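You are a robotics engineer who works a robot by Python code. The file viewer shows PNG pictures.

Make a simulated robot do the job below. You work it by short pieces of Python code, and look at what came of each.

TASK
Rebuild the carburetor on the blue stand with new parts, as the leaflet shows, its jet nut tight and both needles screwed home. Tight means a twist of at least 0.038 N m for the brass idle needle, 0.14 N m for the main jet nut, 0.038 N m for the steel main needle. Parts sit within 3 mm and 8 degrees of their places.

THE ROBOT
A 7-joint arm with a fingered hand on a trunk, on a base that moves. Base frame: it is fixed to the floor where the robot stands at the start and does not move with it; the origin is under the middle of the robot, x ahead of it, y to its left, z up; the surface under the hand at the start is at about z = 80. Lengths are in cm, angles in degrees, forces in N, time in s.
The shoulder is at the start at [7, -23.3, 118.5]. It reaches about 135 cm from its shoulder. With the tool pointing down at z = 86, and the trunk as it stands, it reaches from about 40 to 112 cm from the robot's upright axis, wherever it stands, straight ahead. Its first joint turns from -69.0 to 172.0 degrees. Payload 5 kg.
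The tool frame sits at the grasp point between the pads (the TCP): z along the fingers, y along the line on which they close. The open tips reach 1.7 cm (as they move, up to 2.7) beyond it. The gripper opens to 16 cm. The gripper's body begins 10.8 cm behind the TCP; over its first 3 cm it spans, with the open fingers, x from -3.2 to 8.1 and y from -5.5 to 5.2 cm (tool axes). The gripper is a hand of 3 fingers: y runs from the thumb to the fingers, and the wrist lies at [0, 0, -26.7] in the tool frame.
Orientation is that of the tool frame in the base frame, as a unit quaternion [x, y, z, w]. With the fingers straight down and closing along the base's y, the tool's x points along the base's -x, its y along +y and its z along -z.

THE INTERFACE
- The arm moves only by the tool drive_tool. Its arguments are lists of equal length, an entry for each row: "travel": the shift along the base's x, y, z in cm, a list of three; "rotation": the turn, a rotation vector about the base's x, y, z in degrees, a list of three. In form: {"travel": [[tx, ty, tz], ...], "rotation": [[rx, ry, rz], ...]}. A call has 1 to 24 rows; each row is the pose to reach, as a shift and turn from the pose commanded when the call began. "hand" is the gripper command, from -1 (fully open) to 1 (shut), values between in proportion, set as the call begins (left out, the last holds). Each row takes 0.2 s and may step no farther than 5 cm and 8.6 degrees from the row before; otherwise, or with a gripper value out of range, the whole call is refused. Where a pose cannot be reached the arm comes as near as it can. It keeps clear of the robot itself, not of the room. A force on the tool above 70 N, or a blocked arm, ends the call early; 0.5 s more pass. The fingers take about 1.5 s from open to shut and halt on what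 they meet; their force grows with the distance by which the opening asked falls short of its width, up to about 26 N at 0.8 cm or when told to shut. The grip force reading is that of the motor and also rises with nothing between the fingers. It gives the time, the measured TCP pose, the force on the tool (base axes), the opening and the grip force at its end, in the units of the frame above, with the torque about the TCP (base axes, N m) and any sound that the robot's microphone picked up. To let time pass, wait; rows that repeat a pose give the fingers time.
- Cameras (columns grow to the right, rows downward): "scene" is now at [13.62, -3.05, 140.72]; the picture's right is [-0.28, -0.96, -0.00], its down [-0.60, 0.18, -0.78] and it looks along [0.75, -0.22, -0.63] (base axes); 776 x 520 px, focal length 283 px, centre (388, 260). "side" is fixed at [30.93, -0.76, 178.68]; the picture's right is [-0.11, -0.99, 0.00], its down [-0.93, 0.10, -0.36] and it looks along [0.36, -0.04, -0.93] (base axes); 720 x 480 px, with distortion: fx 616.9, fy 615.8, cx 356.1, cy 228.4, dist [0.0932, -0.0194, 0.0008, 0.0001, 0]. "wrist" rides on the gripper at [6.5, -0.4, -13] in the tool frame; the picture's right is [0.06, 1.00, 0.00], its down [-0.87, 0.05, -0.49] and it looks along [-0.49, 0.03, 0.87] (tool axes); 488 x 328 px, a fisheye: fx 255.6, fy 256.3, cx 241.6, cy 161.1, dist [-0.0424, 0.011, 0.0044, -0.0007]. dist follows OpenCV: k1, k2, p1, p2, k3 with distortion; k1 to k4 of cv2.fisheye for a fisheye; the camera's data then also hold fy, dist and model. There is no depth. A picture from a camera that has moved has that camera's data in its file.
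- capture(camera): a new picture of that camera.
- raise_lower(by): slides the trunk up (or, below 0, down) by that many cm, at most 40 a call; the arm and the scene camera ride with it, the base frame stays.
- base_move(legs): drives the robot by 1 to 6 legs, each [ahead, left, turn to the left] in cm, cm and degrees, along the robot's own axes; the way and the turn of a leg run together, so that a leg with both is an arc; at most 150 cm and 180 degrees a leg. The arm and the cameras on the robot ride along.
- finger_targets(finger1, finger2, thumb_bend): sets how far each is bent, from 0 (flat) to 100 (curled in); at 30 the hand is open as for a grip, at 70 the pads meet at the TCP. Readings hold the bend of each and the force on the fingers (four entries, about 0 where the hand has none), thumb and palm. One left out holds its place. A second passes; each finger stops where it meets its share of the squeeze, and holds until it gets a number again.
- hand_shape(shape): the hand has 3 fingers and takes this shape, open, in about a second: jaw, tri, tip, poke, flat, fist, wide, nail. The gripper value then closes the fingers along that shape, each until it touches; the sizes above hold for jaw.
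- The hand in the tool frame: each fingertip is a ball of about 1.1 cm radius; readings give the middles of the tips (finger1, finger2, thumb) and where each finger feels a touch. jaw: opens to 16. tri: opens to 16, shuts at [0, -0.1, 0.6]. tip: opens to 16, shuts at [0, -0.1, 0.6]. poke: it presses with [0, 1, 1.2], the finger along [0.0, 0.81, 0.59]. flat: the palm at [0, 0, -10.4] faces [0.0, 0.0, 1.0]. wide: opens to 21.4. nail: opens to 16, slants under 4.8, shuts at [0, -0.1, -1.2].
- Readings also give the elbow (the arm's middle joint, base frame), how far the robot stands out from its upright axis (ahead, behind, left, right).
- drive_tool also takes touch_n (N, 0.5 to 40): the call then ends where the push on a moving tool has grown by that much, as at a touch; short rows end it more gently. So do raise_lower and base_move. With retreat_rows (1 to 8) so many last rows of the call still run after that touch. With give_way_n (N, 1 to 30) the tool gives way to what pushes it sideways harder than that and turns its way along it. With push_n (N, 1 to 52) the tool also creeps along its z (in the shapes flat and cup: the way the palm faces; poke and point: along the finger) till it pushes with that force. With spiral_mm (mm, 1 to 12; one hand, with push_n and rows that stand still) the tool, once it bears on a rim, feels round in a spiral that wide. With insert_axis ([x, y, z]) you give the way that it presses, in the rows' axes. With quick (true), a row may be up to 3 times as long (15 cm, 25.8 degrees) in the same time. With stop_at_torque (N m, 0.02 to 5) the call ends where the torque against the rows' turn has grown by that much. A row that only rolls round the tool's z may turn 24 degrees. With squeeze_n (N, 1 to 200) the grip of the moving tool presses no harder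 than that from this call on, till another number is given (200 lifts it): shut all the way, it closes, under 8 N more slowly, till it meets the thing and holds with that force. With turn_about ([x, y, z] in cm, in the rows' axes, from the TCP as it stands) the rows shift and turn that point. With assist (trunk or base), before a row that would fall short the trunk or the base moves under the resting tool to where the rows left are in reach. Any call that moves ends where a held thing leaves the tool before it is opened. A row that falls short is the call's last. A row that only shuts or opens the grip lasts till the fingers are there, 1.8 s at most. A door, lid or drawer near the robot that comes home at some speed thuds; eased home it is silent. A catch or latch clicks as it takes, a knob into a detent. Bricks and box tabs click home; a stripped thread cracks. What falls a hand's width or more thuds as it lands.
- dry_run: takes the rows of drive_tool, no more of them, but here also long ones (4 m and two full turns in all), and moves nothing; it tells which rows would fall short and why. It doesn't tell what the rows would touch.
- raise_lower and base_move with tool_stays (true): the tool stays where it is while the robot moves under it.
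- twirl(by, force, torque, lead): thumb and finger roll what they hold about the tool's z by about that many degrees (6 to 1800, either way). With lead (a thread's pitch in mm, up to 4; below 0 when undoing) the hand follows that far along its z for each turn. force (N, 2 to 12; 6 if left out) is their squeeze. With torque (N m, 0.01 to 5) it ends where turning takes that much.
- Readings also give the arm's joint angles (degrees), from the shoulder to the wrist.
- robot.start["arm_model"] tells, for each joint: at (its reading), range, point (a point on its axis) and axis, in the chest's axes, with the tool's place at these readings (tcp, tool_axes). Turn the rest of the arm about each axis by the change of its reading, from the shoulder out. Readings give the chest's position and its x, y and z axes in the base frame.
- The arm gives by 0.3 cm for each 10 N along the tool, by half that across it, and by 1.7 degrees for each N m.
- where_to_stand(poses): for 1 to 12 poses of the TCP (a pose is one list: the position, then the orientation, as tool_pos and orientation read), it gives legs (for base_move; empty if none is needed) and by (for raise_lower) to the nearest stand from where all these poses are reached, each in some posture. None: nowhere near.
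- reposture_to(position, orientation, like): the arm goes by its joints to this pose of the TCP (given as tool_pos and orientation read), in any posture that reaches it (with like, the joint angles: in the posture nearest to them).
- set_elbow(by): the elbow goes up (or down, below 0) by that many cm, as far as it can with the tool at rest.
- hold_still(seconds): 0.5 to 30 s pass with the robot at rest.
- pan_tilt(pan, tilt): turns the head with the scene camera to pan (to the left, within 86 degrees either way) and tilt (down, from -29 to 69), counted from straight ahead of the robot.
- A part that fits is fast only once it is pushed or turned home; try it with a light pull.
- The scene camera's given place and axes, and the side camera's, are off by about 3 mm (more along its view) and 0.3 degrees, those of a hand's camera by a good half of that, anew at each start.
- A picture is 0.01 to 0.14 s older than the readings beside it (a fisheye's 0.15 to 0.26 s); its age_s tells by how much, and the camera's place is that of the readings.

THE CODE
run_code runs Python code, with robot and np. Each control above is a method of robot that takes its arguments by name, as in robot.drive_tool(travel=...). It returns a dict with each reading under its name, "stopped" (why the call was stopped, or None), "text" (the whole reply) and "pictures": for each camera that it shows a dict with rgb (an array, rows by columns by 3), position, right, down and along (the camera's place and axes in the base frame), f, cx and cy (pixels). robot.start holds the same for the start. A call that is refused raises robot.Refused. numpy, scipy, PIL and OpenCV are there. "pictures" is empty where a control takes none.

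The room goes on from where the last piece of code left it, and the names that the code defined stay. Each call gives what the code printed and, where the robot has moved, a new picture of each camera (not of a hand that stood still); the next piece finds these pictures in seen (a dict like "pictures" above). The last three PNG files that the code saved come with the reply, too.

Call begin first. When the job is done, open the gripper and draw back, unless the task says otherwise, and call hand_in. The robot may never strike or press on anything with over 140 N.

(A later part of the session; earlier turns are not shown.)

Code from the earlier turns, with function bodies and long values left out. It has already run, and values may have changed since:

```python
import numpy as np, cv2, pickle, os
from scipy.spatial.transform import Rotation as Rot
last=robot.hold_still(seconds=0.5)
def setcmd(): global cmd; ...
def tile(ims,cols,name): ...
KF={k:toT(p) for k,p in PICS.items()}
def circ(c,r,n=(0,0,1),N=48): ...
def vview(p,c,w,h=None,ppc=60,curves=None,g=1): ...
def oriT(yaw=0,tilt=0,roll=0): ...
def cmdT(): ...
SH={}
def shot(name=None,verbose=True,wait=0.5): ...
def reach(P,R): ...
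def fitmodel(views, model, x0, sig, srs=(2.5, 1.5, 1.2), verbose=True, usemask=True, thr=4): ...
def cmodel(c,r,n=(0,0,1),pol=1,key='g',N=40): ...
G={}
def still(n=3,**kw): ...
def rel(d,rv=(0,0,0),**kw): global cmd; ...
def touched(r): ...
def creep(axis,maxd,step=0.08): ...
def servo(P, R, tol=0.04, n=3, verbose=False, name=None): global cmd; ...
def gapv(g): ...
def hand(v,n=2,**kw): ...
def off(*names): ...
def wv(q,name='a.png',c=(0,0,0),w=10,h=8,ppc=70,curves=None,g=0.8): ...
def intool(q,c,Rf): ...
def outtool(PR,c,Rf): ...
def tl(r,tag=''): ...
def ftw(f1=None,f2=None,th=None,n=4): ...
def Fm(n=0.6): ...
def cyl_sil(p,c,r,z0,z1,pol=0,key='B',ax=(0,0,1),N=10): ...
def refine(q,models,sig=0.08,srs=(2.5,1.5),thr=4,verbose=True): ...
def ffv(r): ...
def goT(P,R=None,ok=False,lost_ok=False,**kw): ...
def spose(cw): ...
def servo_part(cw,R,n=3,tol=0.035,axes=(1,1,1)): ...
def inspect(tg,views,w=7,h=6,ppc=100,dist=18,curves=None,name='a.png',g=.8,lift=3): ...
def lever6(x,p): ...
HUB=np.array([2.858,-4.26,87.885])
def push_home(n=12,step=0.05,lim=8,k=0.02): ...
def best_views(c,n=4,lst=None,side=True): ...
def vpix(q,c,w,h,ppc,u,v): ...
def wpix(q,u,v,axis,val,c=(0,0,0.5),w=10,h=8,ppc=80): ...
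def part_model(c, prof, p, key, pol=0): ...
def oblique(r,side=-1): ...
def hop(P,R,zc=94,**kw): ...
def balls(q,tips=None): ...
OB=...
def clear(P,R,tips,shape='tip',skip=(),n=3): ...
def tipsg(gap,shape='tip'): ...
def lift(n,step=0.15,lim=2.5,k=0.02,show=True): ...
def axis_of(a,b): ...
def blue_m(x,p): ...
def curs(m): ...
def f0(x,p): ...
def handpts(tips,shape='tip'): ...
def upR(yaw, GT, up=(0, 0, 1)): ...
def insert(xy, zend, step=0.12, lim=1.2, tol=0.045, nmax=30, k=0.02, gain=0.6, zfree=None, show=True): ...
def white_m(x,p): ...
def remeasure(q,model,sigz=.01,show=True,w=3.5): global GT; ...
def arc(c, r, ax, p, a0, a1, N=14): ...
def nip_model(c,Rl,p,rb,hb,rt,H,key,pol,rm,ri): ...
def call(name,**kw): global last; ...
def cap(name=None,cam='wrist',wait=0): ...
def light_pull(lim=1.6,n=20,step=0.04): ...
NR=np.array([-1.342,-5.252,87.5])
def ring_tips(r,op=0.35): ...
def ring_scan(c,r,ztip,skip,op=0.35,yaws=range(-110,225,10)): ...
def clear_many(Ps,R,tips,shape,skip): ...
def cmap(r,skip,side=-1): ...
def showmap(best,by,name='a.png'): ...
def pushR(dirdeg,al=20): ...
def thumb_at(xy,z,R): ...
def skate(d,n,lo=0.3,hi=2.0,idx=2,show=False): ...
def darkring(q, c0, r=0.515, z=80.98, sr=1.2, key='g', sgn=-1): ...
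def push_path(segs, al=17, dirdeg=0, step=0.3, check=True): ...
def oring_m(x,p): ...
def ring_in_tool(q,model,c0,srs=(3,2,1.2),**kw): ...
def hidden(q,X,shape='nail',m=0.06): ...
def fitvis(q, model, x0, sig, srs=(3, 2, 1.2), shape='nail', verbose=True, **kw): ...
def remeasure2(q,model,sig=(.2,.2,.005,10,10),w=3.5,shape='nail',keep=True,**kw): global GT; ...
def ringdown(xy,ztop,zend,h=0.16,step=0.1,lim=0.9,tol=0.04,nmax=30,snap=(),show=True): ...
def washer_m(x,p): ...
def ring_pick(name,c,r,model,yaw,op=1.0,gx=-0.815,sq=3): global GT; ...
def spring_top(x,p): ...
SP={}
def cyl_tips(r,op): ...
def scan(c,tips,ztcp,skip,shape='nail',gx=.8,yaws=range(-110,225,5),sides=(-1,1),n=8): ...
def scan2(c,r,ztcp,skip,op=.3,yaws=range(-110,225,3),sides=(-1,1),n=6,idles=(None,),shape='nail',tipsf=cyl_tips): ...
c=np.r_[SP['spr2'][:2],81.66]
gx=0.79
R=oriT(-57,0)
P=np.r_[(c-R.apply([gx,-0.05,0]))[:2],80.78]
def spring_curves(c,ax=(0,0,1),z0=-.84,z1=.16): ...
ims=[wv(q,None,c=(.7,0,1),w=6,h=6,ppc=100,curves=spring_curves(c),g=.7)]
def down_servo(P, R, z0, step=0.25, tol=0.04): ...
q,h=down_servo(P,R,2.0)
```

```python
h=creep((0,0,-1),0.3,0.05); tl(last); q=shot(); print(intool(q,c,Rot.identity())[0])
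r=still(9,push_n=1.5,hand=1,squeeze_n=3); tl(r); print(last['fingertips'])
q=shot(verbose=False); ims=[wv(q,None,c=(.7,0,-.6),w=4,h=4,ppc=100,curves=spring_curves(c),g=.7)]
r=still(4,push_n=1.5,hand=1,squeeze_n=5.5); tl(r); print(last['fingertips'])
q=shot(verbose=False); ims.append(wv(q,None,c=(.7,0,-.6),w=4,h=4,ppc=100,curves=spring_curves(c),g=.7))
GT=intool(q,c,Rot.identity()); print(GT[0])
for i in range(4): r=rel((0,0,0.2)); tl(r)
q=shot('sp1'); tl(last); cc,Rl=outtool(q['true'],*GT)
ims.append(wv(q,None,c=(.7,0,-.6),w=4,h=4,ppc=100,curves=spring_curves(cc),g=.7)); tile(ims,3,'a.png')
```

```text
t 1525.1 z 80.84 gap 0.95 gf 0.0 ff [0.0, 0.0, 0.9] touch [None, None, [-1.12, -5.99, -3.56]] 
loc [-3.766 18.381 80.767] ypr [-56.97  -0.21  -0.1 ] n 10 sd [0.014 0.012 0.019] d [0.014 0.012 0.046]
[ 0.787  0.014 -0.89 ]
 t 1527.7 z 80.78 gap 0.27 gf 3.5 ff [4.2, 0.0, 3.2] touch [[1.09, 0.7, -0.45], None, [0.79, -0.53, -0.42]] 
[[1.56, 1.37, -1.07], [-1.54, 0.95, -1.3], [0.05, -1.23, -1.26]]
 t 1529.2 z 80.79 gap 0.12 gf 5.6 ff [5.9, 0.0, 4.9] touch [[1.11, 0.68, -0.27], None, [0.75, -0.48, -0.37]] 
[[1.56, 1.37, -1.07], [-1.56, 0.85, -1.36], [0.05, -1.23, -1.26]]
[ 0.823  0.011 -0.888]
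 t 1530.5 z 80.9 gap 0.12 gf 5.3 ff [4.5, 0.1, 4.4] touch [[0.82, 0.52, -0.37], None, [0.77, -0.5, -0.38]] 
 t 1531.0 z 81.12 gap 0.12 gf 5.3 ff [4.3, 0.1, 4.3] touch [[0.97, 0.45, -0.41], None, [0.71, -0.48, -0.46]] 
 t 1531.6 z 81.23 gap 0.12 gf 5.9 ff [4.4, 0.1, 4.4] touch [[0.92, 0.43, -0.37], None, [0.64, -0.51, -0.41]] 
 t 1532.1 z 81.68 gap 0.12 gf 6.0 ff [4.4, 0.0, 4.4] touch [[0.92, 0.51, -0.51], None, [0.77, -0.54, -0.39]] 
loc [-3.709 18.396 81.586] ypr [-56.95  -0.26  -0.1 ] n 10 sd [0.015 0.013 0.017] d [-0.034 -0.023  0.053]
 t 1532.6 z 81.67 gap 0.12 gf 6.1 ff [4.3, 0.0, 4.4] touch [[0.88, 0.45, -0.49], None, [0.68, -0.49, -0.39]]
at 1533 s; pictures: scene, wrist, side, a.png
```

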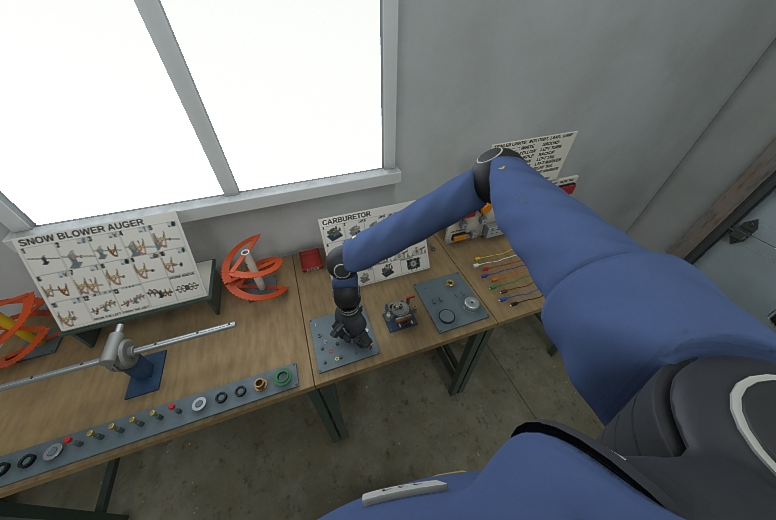

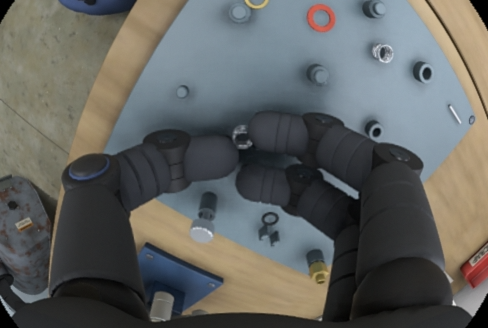

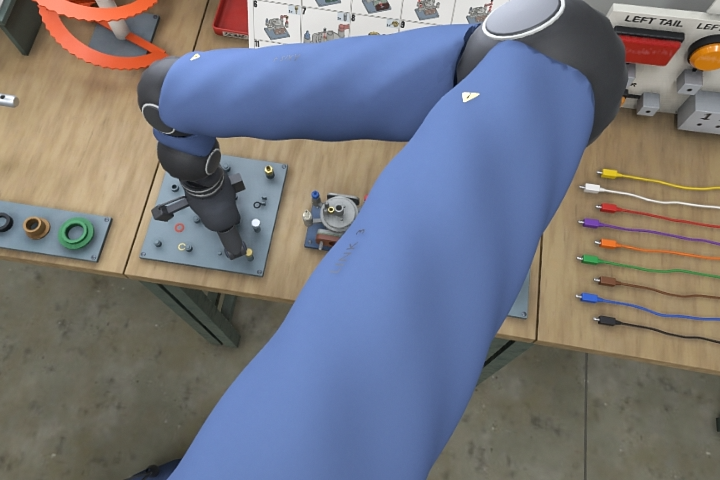

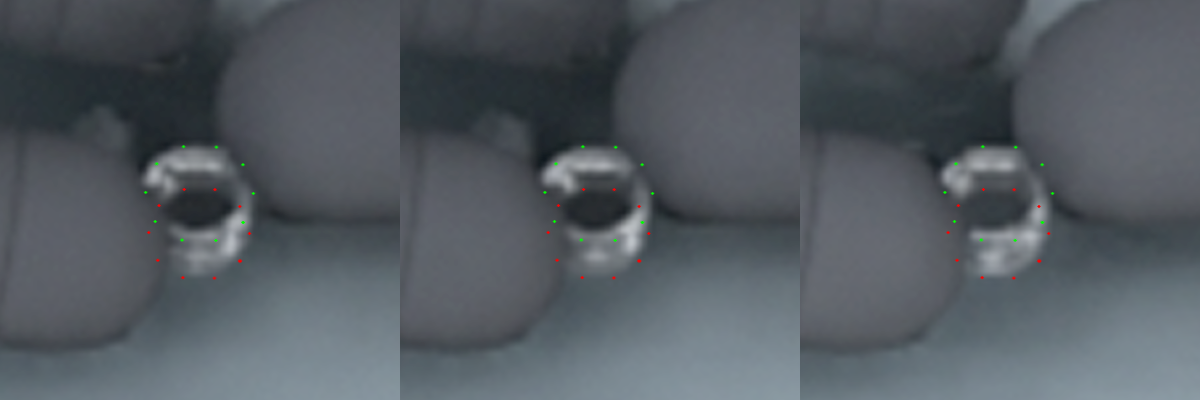

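```python
GT=(np.array([0.82,0.03,-0.888]),GT[1]); del OB['spr2']
goT(cmdT()[0]+[0.05,0,1],step=0.3); goT(cmdT()[0]+[0,0,4],step=0.7); tl(last)
for o in scan2(NR,.52,87.17,('NR',),sides=(1,),n=14,yaws=range(-110,225,5)): print(o)
```

```text
t 1535.2 z 86.39 gap 0.12 gf 5.5 ff [4.4, 0.1, 4.4] touch [[0.88, 0.47, -0.41], None, [0.64, -0.46, -0.39]] 
((1.0, 'rim', 'th'), (1.03, 'rim', 'th'), 1, 210, None)
((0.84, 'rim', 'th'), (0.88, 'rim', 'th'), 1, 205, None)
((0.79, 'lev4', 'f1'), (0.8, 'lev4', 'f1'), 1, 215, None)
((0.72, 'plate', 'th'), (0.72, 'rim', 'th'), 1, 200, None)
((0.56, 'plate', 'th'), (0.61, 'plate', 'th'), 1, 195, None)
((0.53, 'lev4', 'f1'), (0.58, 'lev4', 'f1'), 1, 220, None)
((0.46, 'plate', 'th'), (0.5, 'plate', 'th'), 1, 190, None)
((0.39, 'plate', 'th'), (0.43, 'plate', 'th'), 1, 185, None)
((0.37, 'rim', 'th'), (0.41, 'plate', 'th'), 1, 120, None)
((0.34, 'FR', 'th'), (0.42, 'rim', 'th'), 1, 115, None)
((0.33, 'plate', 'th'), (0.34, 'rim', 'th'), 1, 125, None)
((0.27, 'plate', 'th'), (0.32, 'rim', 'th'), 1, 130, None)
((0.23, 'plate', 'th'), (0.26, 'col', 'th'), 1, 135, None)
((0.17, 'col', 'th'), (0.33, 'plate', 'th'), 1, 180, None)
at 1535 s; pictures: scene, wrist, side
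```

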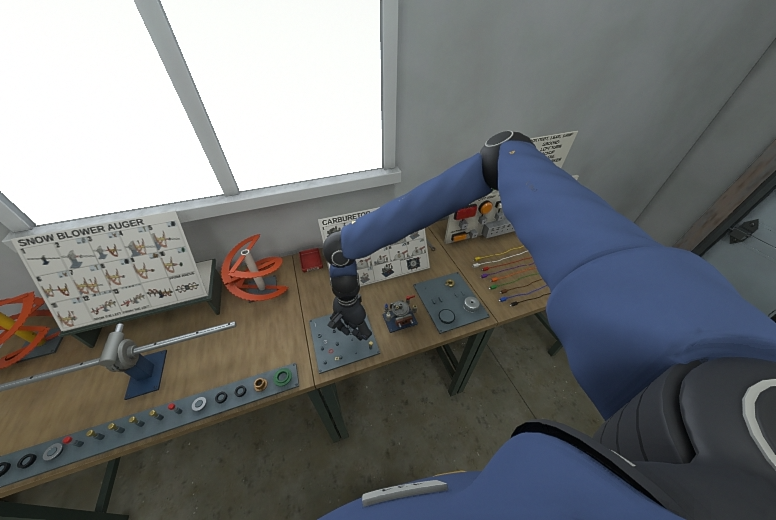

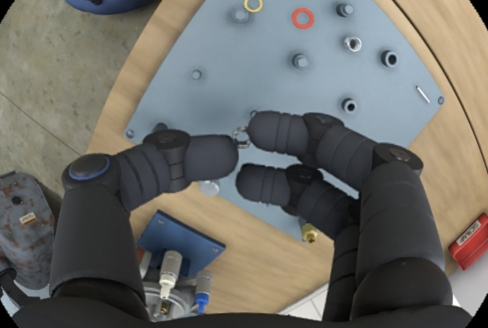

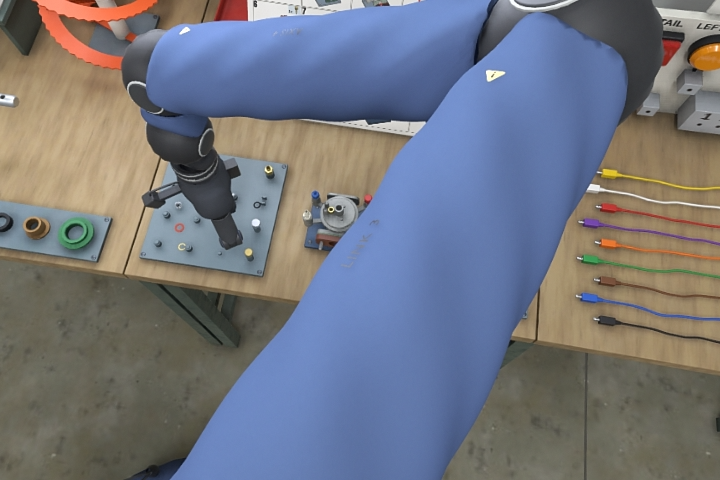

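```python
goT(np.r_[cmdT()[0][:2],93],step=2); goT([-2,7,93.5],oriT(70,0),step=2,rstep=6)
R=oriT(205,0); cw=np.r_[NR[:2],87.55+0.84+0.6]; print(reach(cw-R.apply(GT[0]),R))
hop(cw+[0,0,2]-R.apply(GT[0]),R,zc=93,step=2,rstep=6); tl(last); print(last['joint angles'])
q=servo_part(cw,R,n=2); cc=outtool(q['true'],*GT)[0]
im0=vview(q,cc,2.4,2.4,100,spring_curves(cc),g=.7)
tile([vview(q,cc,4,4,150,spring_curves(cc)+[circ(np.r_[NR[:2],87.25],.66,N=24)],g=.7)],1,'a.png')
```

```text
(array([  82.,   51., -112.,  106.,  -64.,  -13., -152.]), np.True_, np.float64(19.7))
 t 1547.2 z 89.96 gap 0.05 gf 5.5 ff [4.0, 0.0, 4.1] touch [[0.96, 0.46, -0.42], None, [0.6, -0.41, -0.33]] 
[92.6, 48.1, -125.6, 107.9, -57.3, -8.3, -147.6]
  part [-1.173 -5.229 88.961] n 8
  part [-1.364 -5.328 88.937] n 9
  part [-1.279 -5.21  89.013] n 8
at 1551 s; pictures: scene, wrist, side, a.png
```

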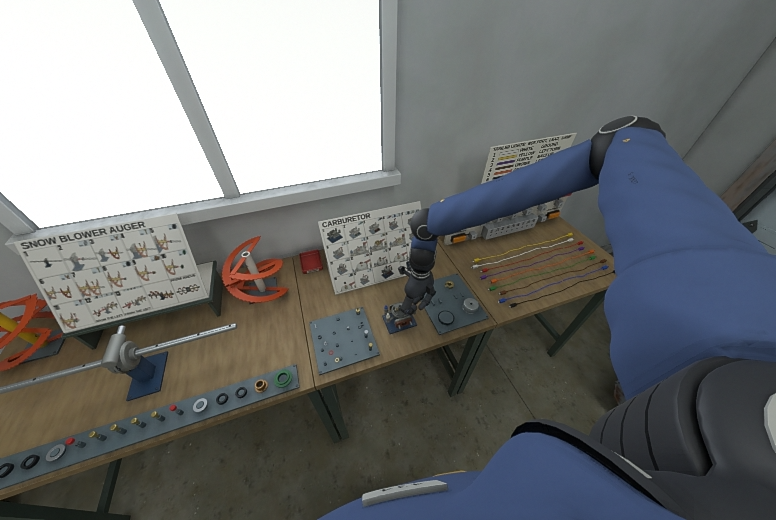

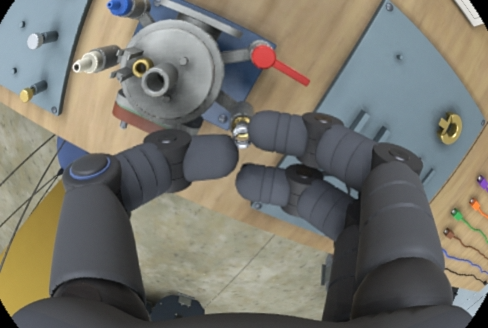

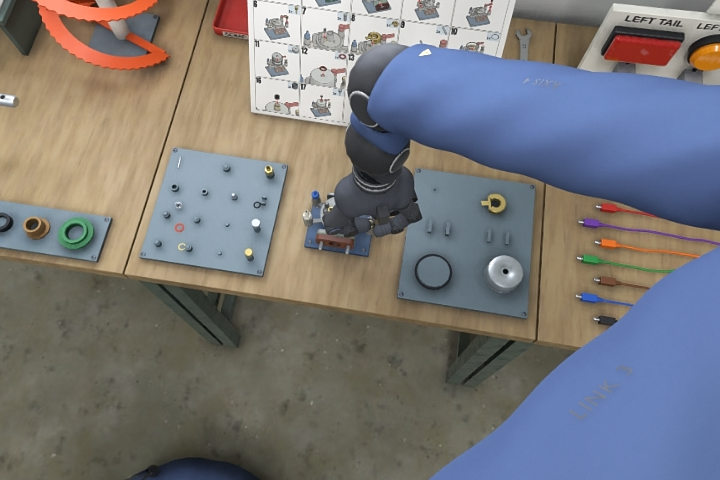

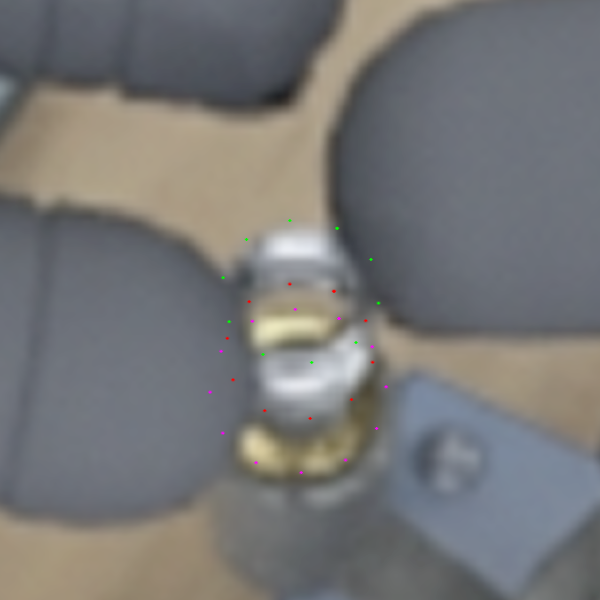

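```python
def carb_models(q,use=('col_in','col_out','seat_in','lever','FLb','NLb')):
    m=[]
    if 'col_in' in use: m.append(cmodel(G['col_in'][:3],G['col_in'][3],pol=1))
    if 'col_out' in use: m.append(cmodel(G['col_out'][:3],G['col_out'][3],pol=-1))
    if 'seat_in' in use: m.append(cmodel(G['seat_in'][:3],G['seat_in'][3],pol=1,N=20))
    if 'lever' in use: m+=lever6([*HUB,-90.5,0,0],q)
    if 'FLb' in use: m+=blue_m([2.275,4.355,87.57,0,0],q)
    if 'NLb' in use: m+=white_m([-1.53,4.95,87.56,0,0],q)
    return m
p0=q['true'][0].copy(); q2=shot(verbose=True); p1=q2['true'][0].copy(); r_=refine(q2,carb_models(q2)); print(p0,p1,q2['true'][0])
cc=outtool(q2['true'],*GT)[0]; print(cc)
qa=SH['sp1']; ca=outtool(qa['true'],*GT)[0]
def wvv(q,g,curves,w=2.6): 
    return vview(q,outtool(q['true'],*g)[0],w,w,500/w,curves,g=.7)
tile([wvv(qa,GT,spring_curves(ca)),wvv(q2,GT,spring_curves(cc)+[circ(np.r_[NR[:2],87.22],.66,N=24)])],2,'a.png')
```

```text
loc [-2.038 -5.518 88.127] ypr [-155.46    0.08   -0.27] n 8 sd [0.018 0.013 0.024] d [ 0.025 -0.053 -0.013]
  refine [-0.008  0.007 -0.036]
[-2.04  -5.52  88.126] [-2.038 -5.518 88.127] [-2.046 -5.511 88.091]
[-1.284 -5.201 88.978]
at 1551 s; pictures: scene, wrist, side, a.png
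```

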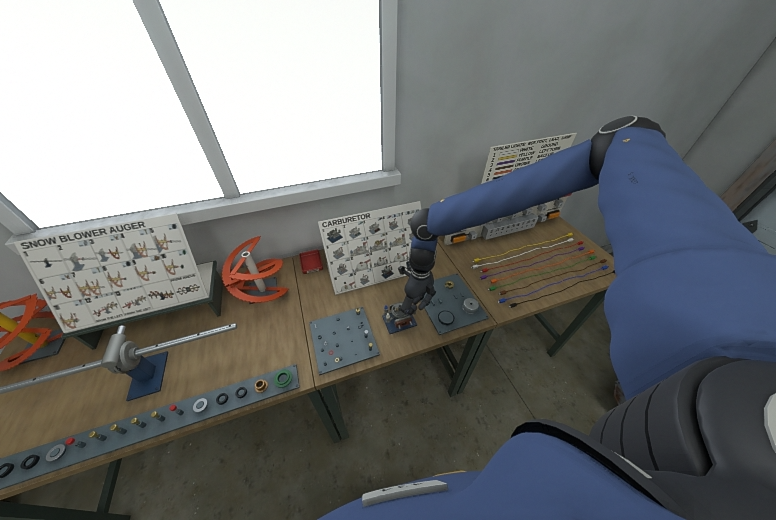

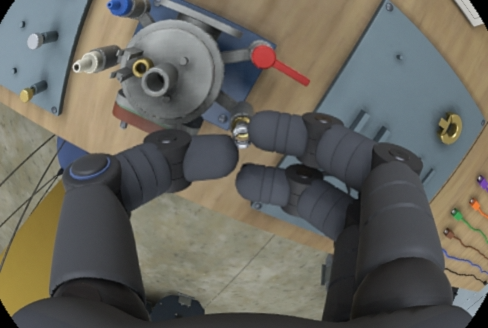

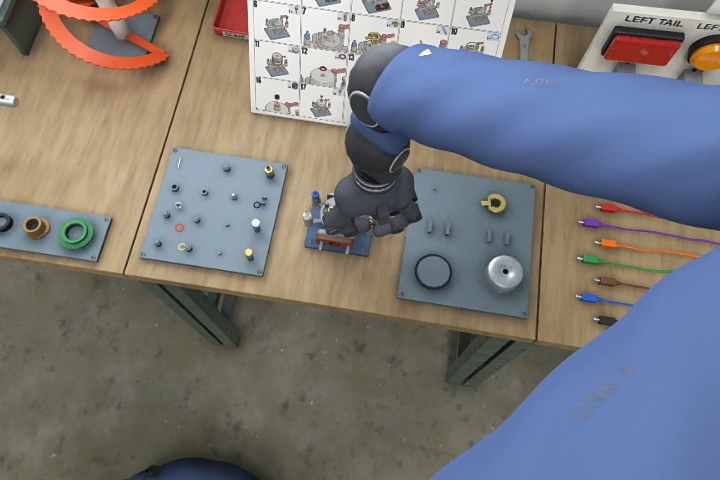

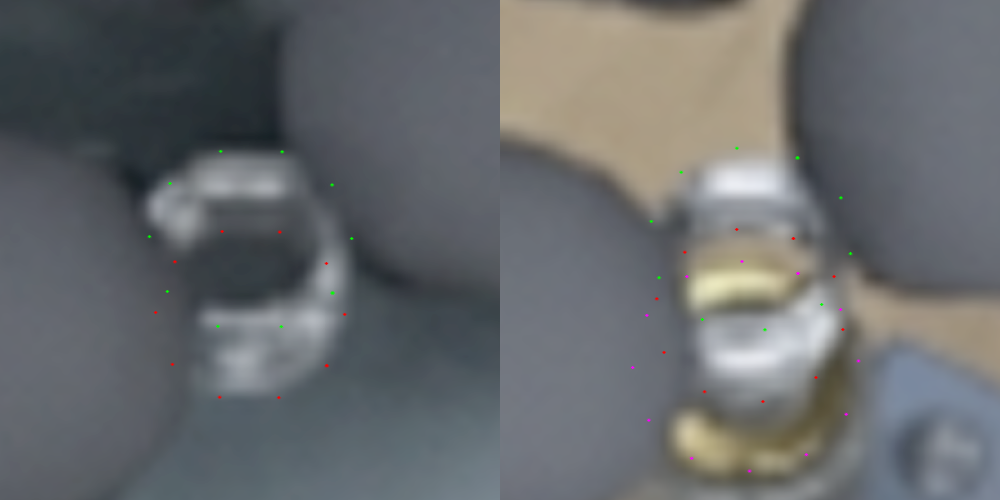

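```python
GT=(np.array([0.84,0.02,-0.85]),GT[1])
q,why,ims=ringdown(NR,87.55,88.14,h=0.84,step=0.09); print(why); tl(last); tile(ims[-15:],5,'a.png')
```

```text
0 e [-0.02  0.04] z 88.79 F [ 0.3  0.  -0. ] [4.1 0.  4. ] 
1 e [-0.1  -0.02] z 88.61 F [-0.2 -0.1  0. ] [4. 0. 4.] 
2 e [ 0.03 -0.03] z 88.54 F [-0.   0.1 -0.2] [4. 0. 4.] 
3 e [-0.02 -0.02] z 88.42 F [ 0.2 -0.  -0.1] [4. 0. 4.] 
4 e [0.03 0.  ] z 88.38 F [-0.2 -0.2  0.2] [4.  0.1 4. ] 
5 e [ 0.04 -0.05] z 88.24 F [-0.2  0.3  0.7] [4.2 0.  4.8] 
6 e [0.   0.03] z 88.11 F [0.1 0.1 0.1] [4.1 0.1 4.3] 
end
 t 1559.9 z 87.36 gap 0.04 gf 5.5 ff [4.1, 0.1, 4.3] touch [[0.95, 0.52, -0.42], None, [0.6, -0.37, -0.39]]
at 1560 s; pictures: scene, wrist, side, a.png
```

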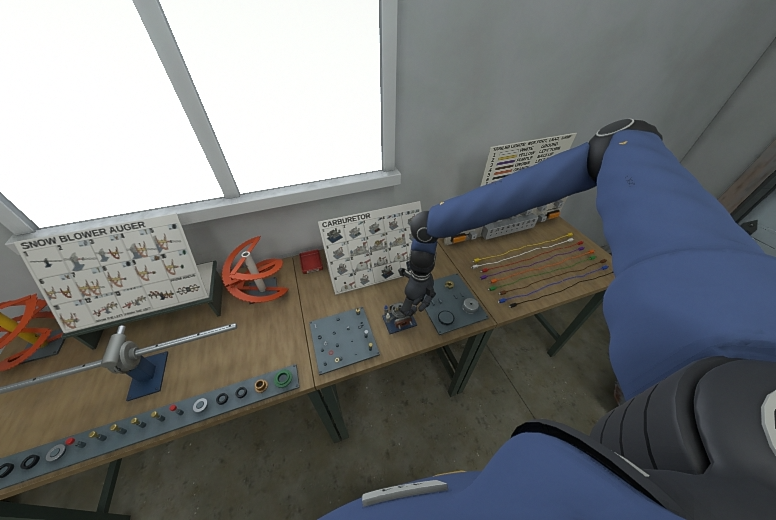

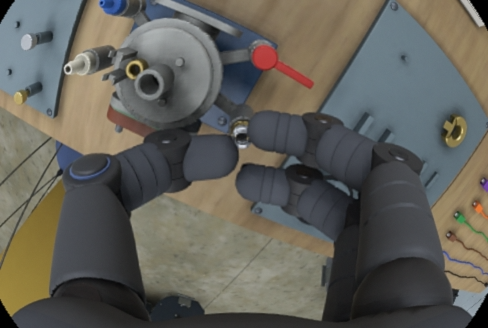

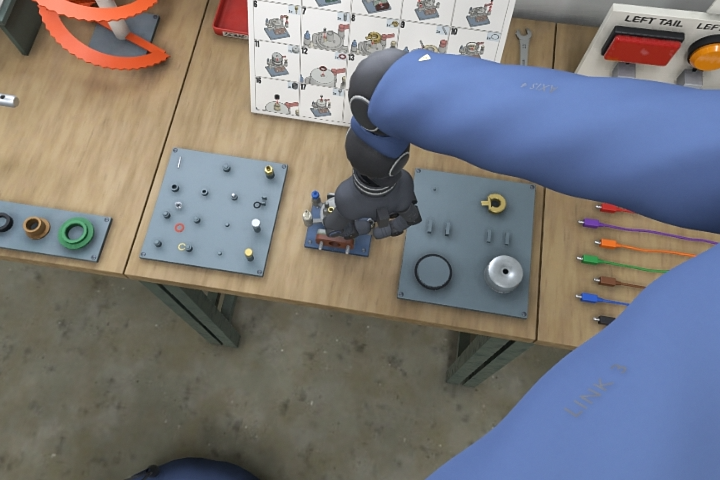

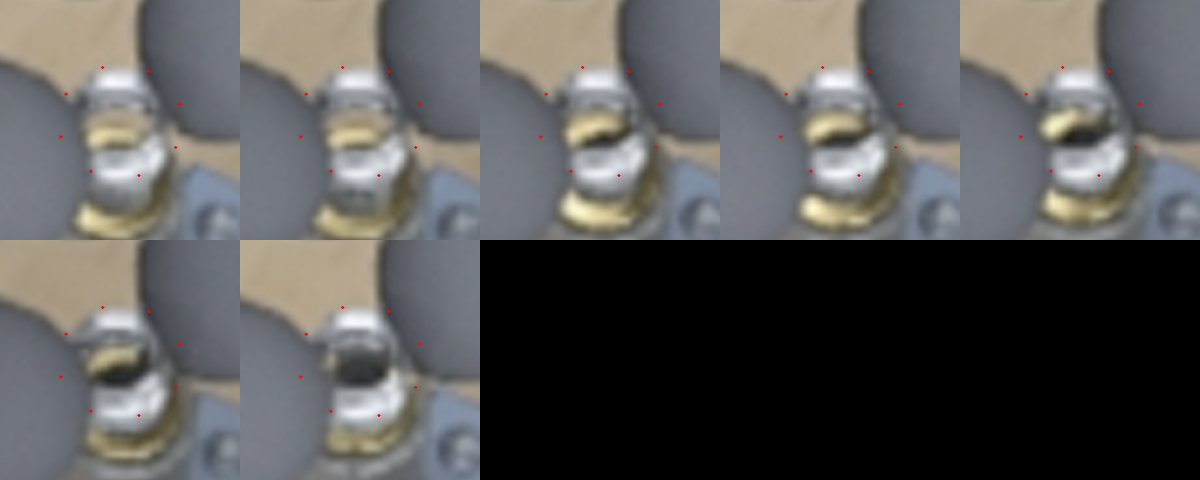

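```python
push_home(4,0.05,1.0); tl(last); q=shot(); print(outtool(q['true'],*GT)[0])
r=hand(gapv(1.3),5,squeeze_n=3); tl(r)
goT(cmdT()[0]+[0,0,2],step=0.3,lost_ok=True); goT(cmdT()[0]+[0,0,4]); hand(gapv(4.6),4)
OB['NRs']=(-1.34,-5.25,.66,87.27); OB['NRspr']=(-1.34,-5.25,.52,88.27)
goT(np.r_[cmdT()[0][:2],95]); goT(cmdT()[0],oriT(100,0))
cs=spring_curves(np.r_[NR[:2],88.08])
qs=inspect(np.r_[NR[:2],87.6],[(90,10),(20,30)],w=3,h=3,ppc=150,dist=20,curves=cs)
```

```text
0 [-2.13 -5.71 87.36] F [0. 0. 0.] [4.1 0.  4.2] None None
1 [-2.19 -5.57 87.16] F [0.6 0.5 0.5] [4.5 0.  3.8] None None
2 [-2.16 -5.54 87.11] F [-0.3 -0.   0.3] [4.8 0.  4.9] None None
3 [-2.15 -5.62 87.14] F [ 1.3 -0.1  1. ] [5.  0.  4.5] None None
 t 1563.7 z 87.14 gap 0.0 gf 5.1 ff [5.0, 0.0, 4.5] touch [[1.02, 0.41, -0.57], None, [0.48, -0.32, -0.94]] 
loc [-2.094 -5.606 87.168] ypr [-155.52    0.01   -0.26] n 7 sd [0.018 0.013 0.025] d [-0.008 -0.028  0.034]
[-1.319 -5.28  88.017]
 t 1566.2 z 87.09 gap 1.31 gf 0.2 ff [0.1, 0.0, 0.1] touch None
at 1583 s; pictures: scene, wrist, side, a.png
```

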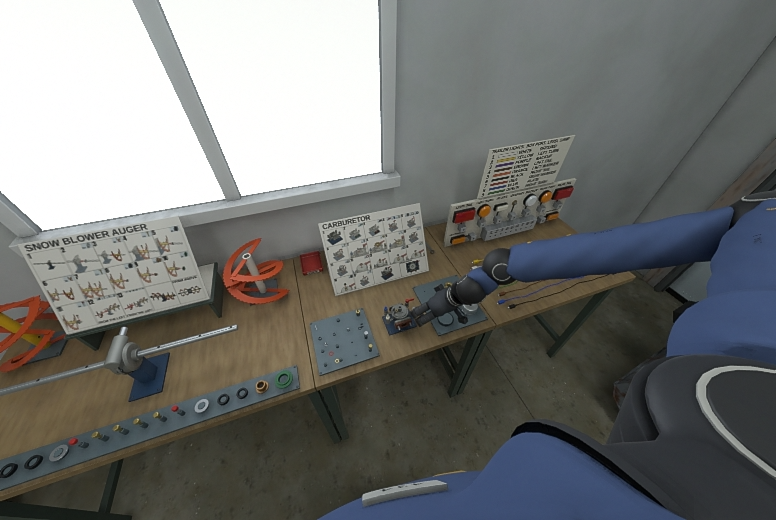

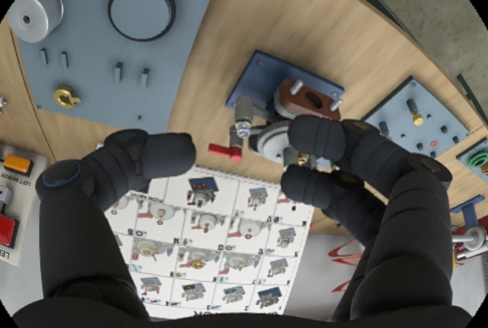

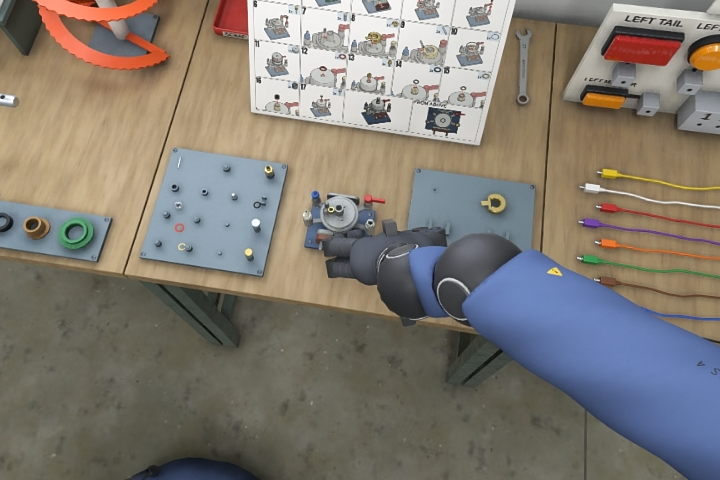

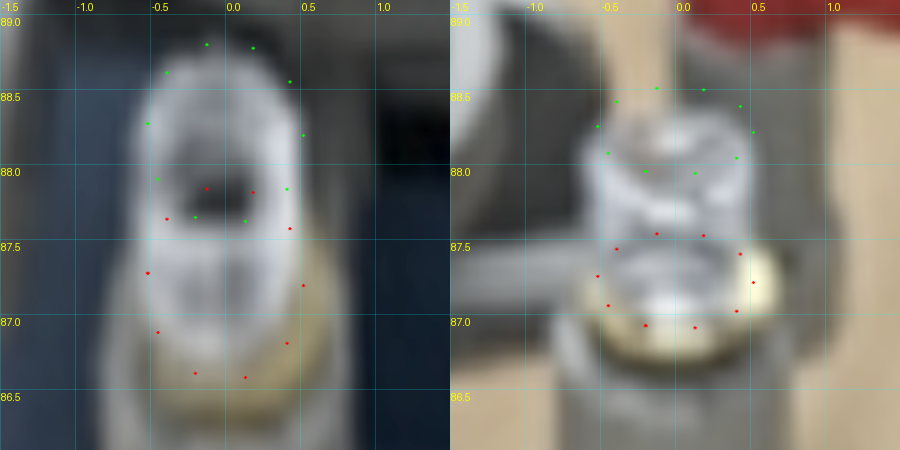

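```python
OB['NRspr']=(-1.34,-5.25,.52,88.15)
goT(np.r_[cmdT()[0][:2],96]); goT([-5,8,97],oriT(0,0))
r=call('hand_shape',shape='tip'); setcmd(); hand(gapv(7),4,squeeze_n=4)
off('head_b')
BN=np.array([-8.14,13.82,84.33])
VB=inspect(BN-[0,0,1.2],[(-60,28),(30,20),(0,-22)],w=3,h=4.4,ppc=130,dist=20.5)
def head_model(c,Rl,p,r,h,key,pol=-1):
    ax=Rl.apply([0,0,1]); c=np.array(c,float)
    return [arc(c,r,ax,p,85,275,22)+(pol,key),arc(c-ax*h,r,ax,p,-85,85,18)+(pol,key),arc(c,r,ax,p,-70,70,16)+(-1,'g')]+cyl_sil(p,c,r,-h+.05,-.05,pol,key,ax,6)
xb=fitmodel(VB,lambda x,p:head_model(x[:3],axis_of(x[3],x[4]),p,x[5],x[6],'yel'),[*BN,0,0,.65,.85],[.3,.3,.2,5,5,.1,.2],(3,2,1.2))
tile([vview(p,xb[:3]-[0,0,.7],3,3.6,130,curs(head_model(xb[:3],axis_of(*xb[3:5]),p,xb[5],xb[6],'yel')),g=.8) for p in VB],3,'b.png')
```

```text
code57:17: RuntimeWarning: invalid value encountered in sqrt
  n=v*r/d+sg*s_*np.sqrt(1-(r/d)**2); out.append(seg(c+r*n+ax*z0,c+r*n+ax*z1,n,pol,key,N))
  fit [-8.131 13.566 84.287  1.646 -2.216  0.643  0.687] n 164 med 0.22
at 1605 s; pictures: scene, wrist, side, a.png, b.png
```

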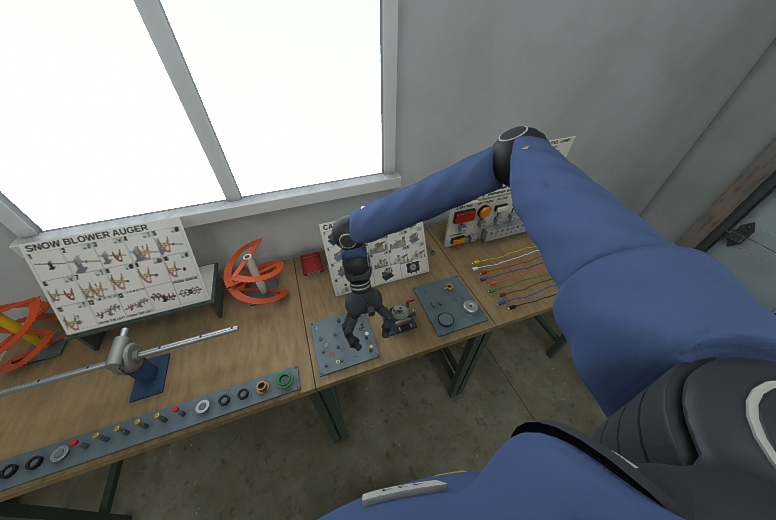

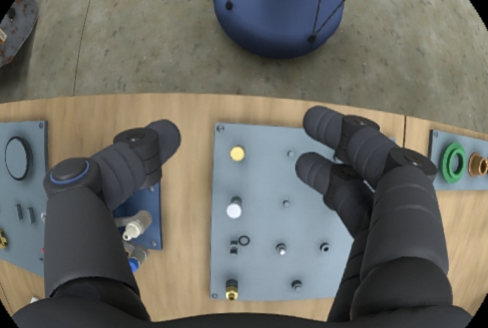

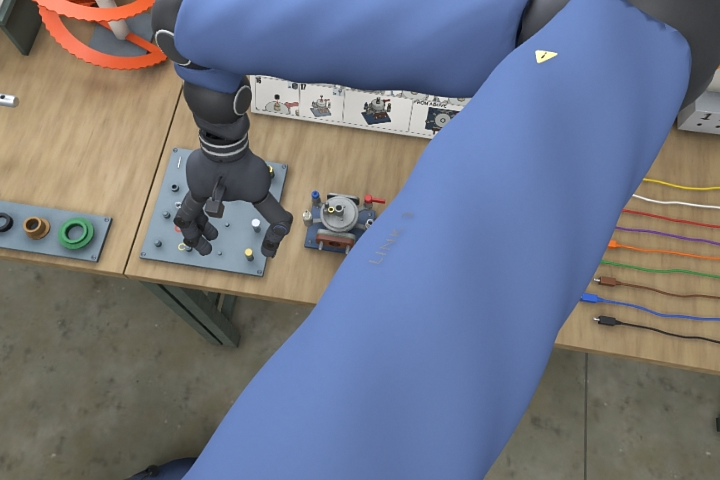

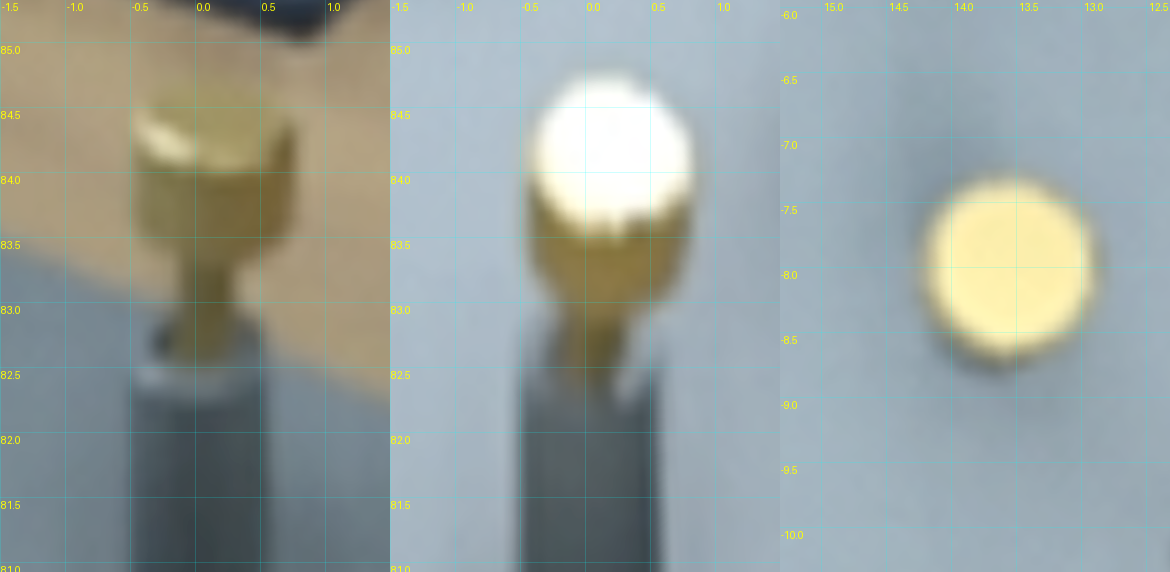

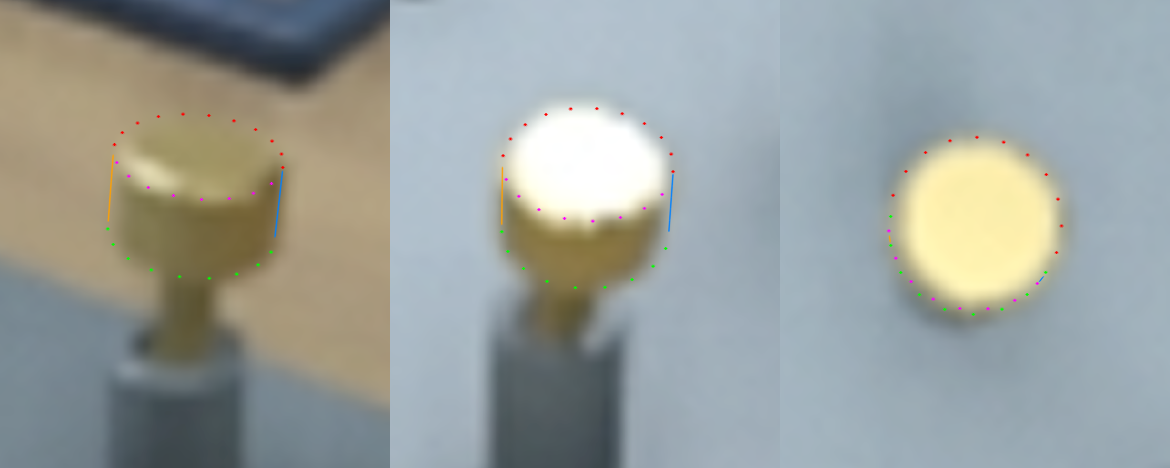

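```python
BN=xb[:3].copy(); g,dy=oblique(0.62); g[1]=-0.03
hand(gapv(dy-2.2+0.9),4,squeeze_n=5)
R=oriT(0); P=np.r_[(BN+[0,0.02,0]-R.apply(g))[:2],84.53]; print(clear(P,R,last['fingertips'],skip=('bneedle',)))
hop(P+[0,0,3],R,zc=90); q=servo(P+[0,0,1.5],R,n=2,tol=0.05)
q,h=down_servo(P,R,1.5); q=servo(P,R,n=3,tol=0.04); print(h,q['true'][0]-P,q['nf'],last['fingertips'])
def bn_m(x,p): return head_model(x[:3],axis_of(x[3],x[4]),p,.643,.69,'yel')
ims=[wv(q,None,c=(-.4,0,1),w=5,h=5,ppc=80,curves=curs(bn_m([*BN,3,0],q)),g=.7)]
r=ftw(None,77,77,n=3); tl(r); print(r['bend'],r['fingertips'],Fm())
q=shot('n1'); GT=intool(q,BN,axis_of(3,0)); print(GT[0])
ims.append(wv(q,None,c=(-.4,0,1),w=5,h=5,ppc=80,curves=curs(bn_m([*BN,3,0],q)),g=.7))
if ffv(last)[1:].min()>1.5: lift(10,0.25)
q=shot('n2'); cc,Rl=outtool(q['true'],*GT); e=Rl.apply([0,0,1])
ims.append(wv(q,None,c=(-.4,0,1),w=5,h=5,ppc=80,curves=curs(bn_m([*cc,3,0],q))+[np.linspace(cc-e*.7,cc-e*3.47,15)],g=.7)); tile(ims,3,'a.png')
```

```text
[(3.13, 'sneedle', 'f2'), (3.18, 'p1', 'f2'), (4.82, 'p2', 'f2')]
False [0.022 0.015 0.015] 25 [[1.48, 1.78, 0.64], [-1.5, 1.83, 0.57], [0.02, -1.99, 0.56]]
 t 1625.1 z 84.54 gap 1.77 gf 4.6 ff [0.1, 4.7, 4.7] touch [None, [-1.06, 0.76, 0.38], [-0.52, -0.11, 0.29]] 
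[67.0, 68.0, 68.0] [[1.48, 1.78, 0.64], [-1.51, 1.51, 0.53], [0.06, -1.0, 0.17]] [0.178 0.07  0.05 ]
loc [-8.879 13.622 84.541] ypr [-0.07 -0.21 -0.25] n 25 sd [0.017 0.018 0.017] d [-0.011  0.072  0.017]
[-0.749 -0.054  0.251]
0 [-8.95 13.63 84.71] F [-0.3 -0.  -0.1] [0.1 4.7 4.7] gap 1.77   
1 [-8.88 13.56 85.09] F [ 0.3 -0.  -0.1] [0.  4.8 4.9] gap 1.77   
2 [-8.99 13.66 85.33] F [0.3 0.2 0.1] [0.  4.8 4.7] gap 1.76   
3 [-9.   13.62 85.59] F [-0.  -0.1 -0.3] [0.  4.8 4.7] gap 1.76   
4 [-8.94 13.66 85.83] F [ 0.1  0.1 -0.2] [0.1 4.7 4.6] gap 1.76   
5 [-8.85 13.59 86.08] F [-0.1 -0.3  0.1] [0.  4.8 4.7] gap 1.76   
6 [-8.97 13.7  86.3 ] F [0.4 0.2 0.2] [0.  4.7 4.6] gap 1.76   
7 [-8.86 13.65 86.67] F [-0.2 -0.1 -0.2] [0.1 4.7 4.7] gap 1.76   
8 [-8.86 13.66 86.93] F [-0.3  0.  -0.4] [0.  4.7 4.7] gap 1.76   
9 [-8.93 13.54 87.15] F [ 0.2 -0.2 -0.5] [0.  4.7 4.7] gap 1.76   
loc [-8.887 13.535 87.147] ypr [-0.02 -0.2  -0.19] n 26 sd [0.017 0.018 0.015] d [0.043 0.008 0.035]
at 1637 s; pictures: scene, wrist, side, a.png
```

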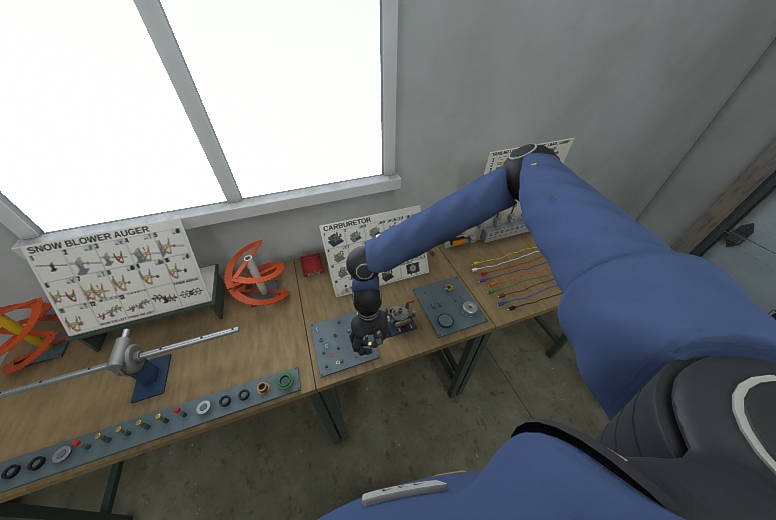

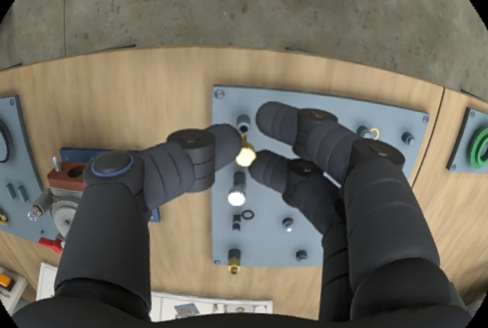

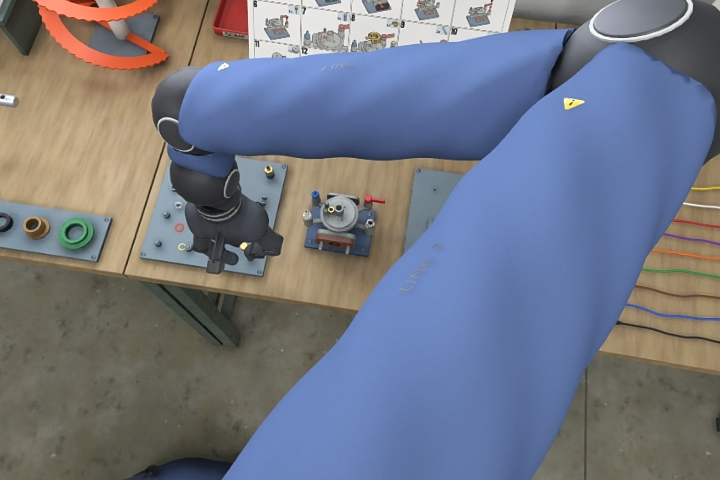

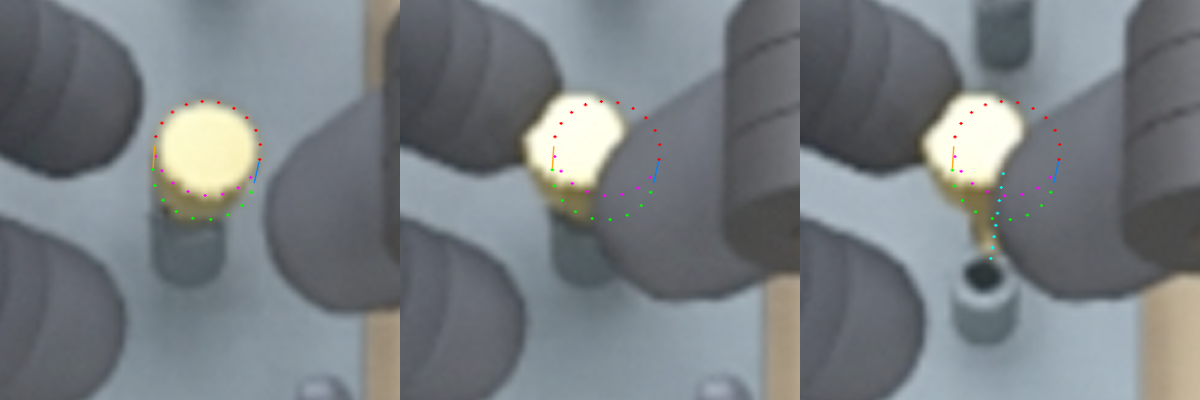

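```python
def needle_model(c,Rl,p,r,h,L,key,pol=-1,rs=.22):
    ax=Rl.apply([0,0,1]); c=np.array(c,float)
    return [arc(c,r,ax,p,0,350,36)+(-1,'g'),arc(c-ax*h,r,ax,p,-85,85,18)+(pol,key)]+cyl_sil(p,c,rs,-L+.7,-h-1.1,pol,key,ax,8)
def bn_m(x,p): return needle_model(x[:3],axis_of(x[3],x[4]),p,.625,.69,3.47,'yel')
goT(cmdT()[0]+[0,2.2,0.5],step=0.7); call('hold_still',seconds=3); q=shot('n3'); tl(last); print(last['fingertips'])
GT=(np.array([-0.78,0.29,0.25]),Rot.from_euler('x',180-5,degrees=True)); print(GT[1].apply([0,0,1]))
if GT[1].apply([0,0,1])[1]<0: GT=(GT[0],Rot.from_euler('x',180+5,degrees=True))
x,m=remeasure2(q,bn_m,shape='tip'); cc,Rl=outtool(q['true'],*GT); e=Rl.apply([0,0,1])
qa=SH['n2']; ca,Ra=outtool(qa['true'],*GT); ea=Ra.apply([0,0,1])
tile([vview(qa,ca-ea*1.5,4,4,150,[circ(ca,.625,ea,24),np.linspace(ca-ea*2.47,ca-ea*3.47,11)],g=.7),vview(q,cc-e*1.5,4,4,150,curs(m(x,q))+[np.linspace(cc-e*2.47,cc-e*3.47,11)],g=.7)],2,'a.png')
```

```text
loc [-8.819 15.777 87.72 ] ypr [-0.02 -0.22 -0.2 ] n 25 sd [0.018 0.017 0.017] d [-0.006  0.004  0.034]
 t 1642.0 z 87.78 gap 1.76 gf 4.7 ff [0.0, 4.8, 4.7] touch [None, [-1.09, 0.88, 0.42], [-0.53, -0.18, 0.29]] 
[[1.48, 1.78, 0.64], [-1.54, 1.62, 0.51], [0.06, -1.0, 0.17]]
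[ 0.    -0.087 -0.996]
  fit [-7.979 16.077 87.466 -3.804  3.743] n 42 med 0.21
  in tool [-0.842  0.301  0.25 ] [-0.061  0.063 -0.996]
at 1642 s; pictures: scene, wrist, side, a.png
```

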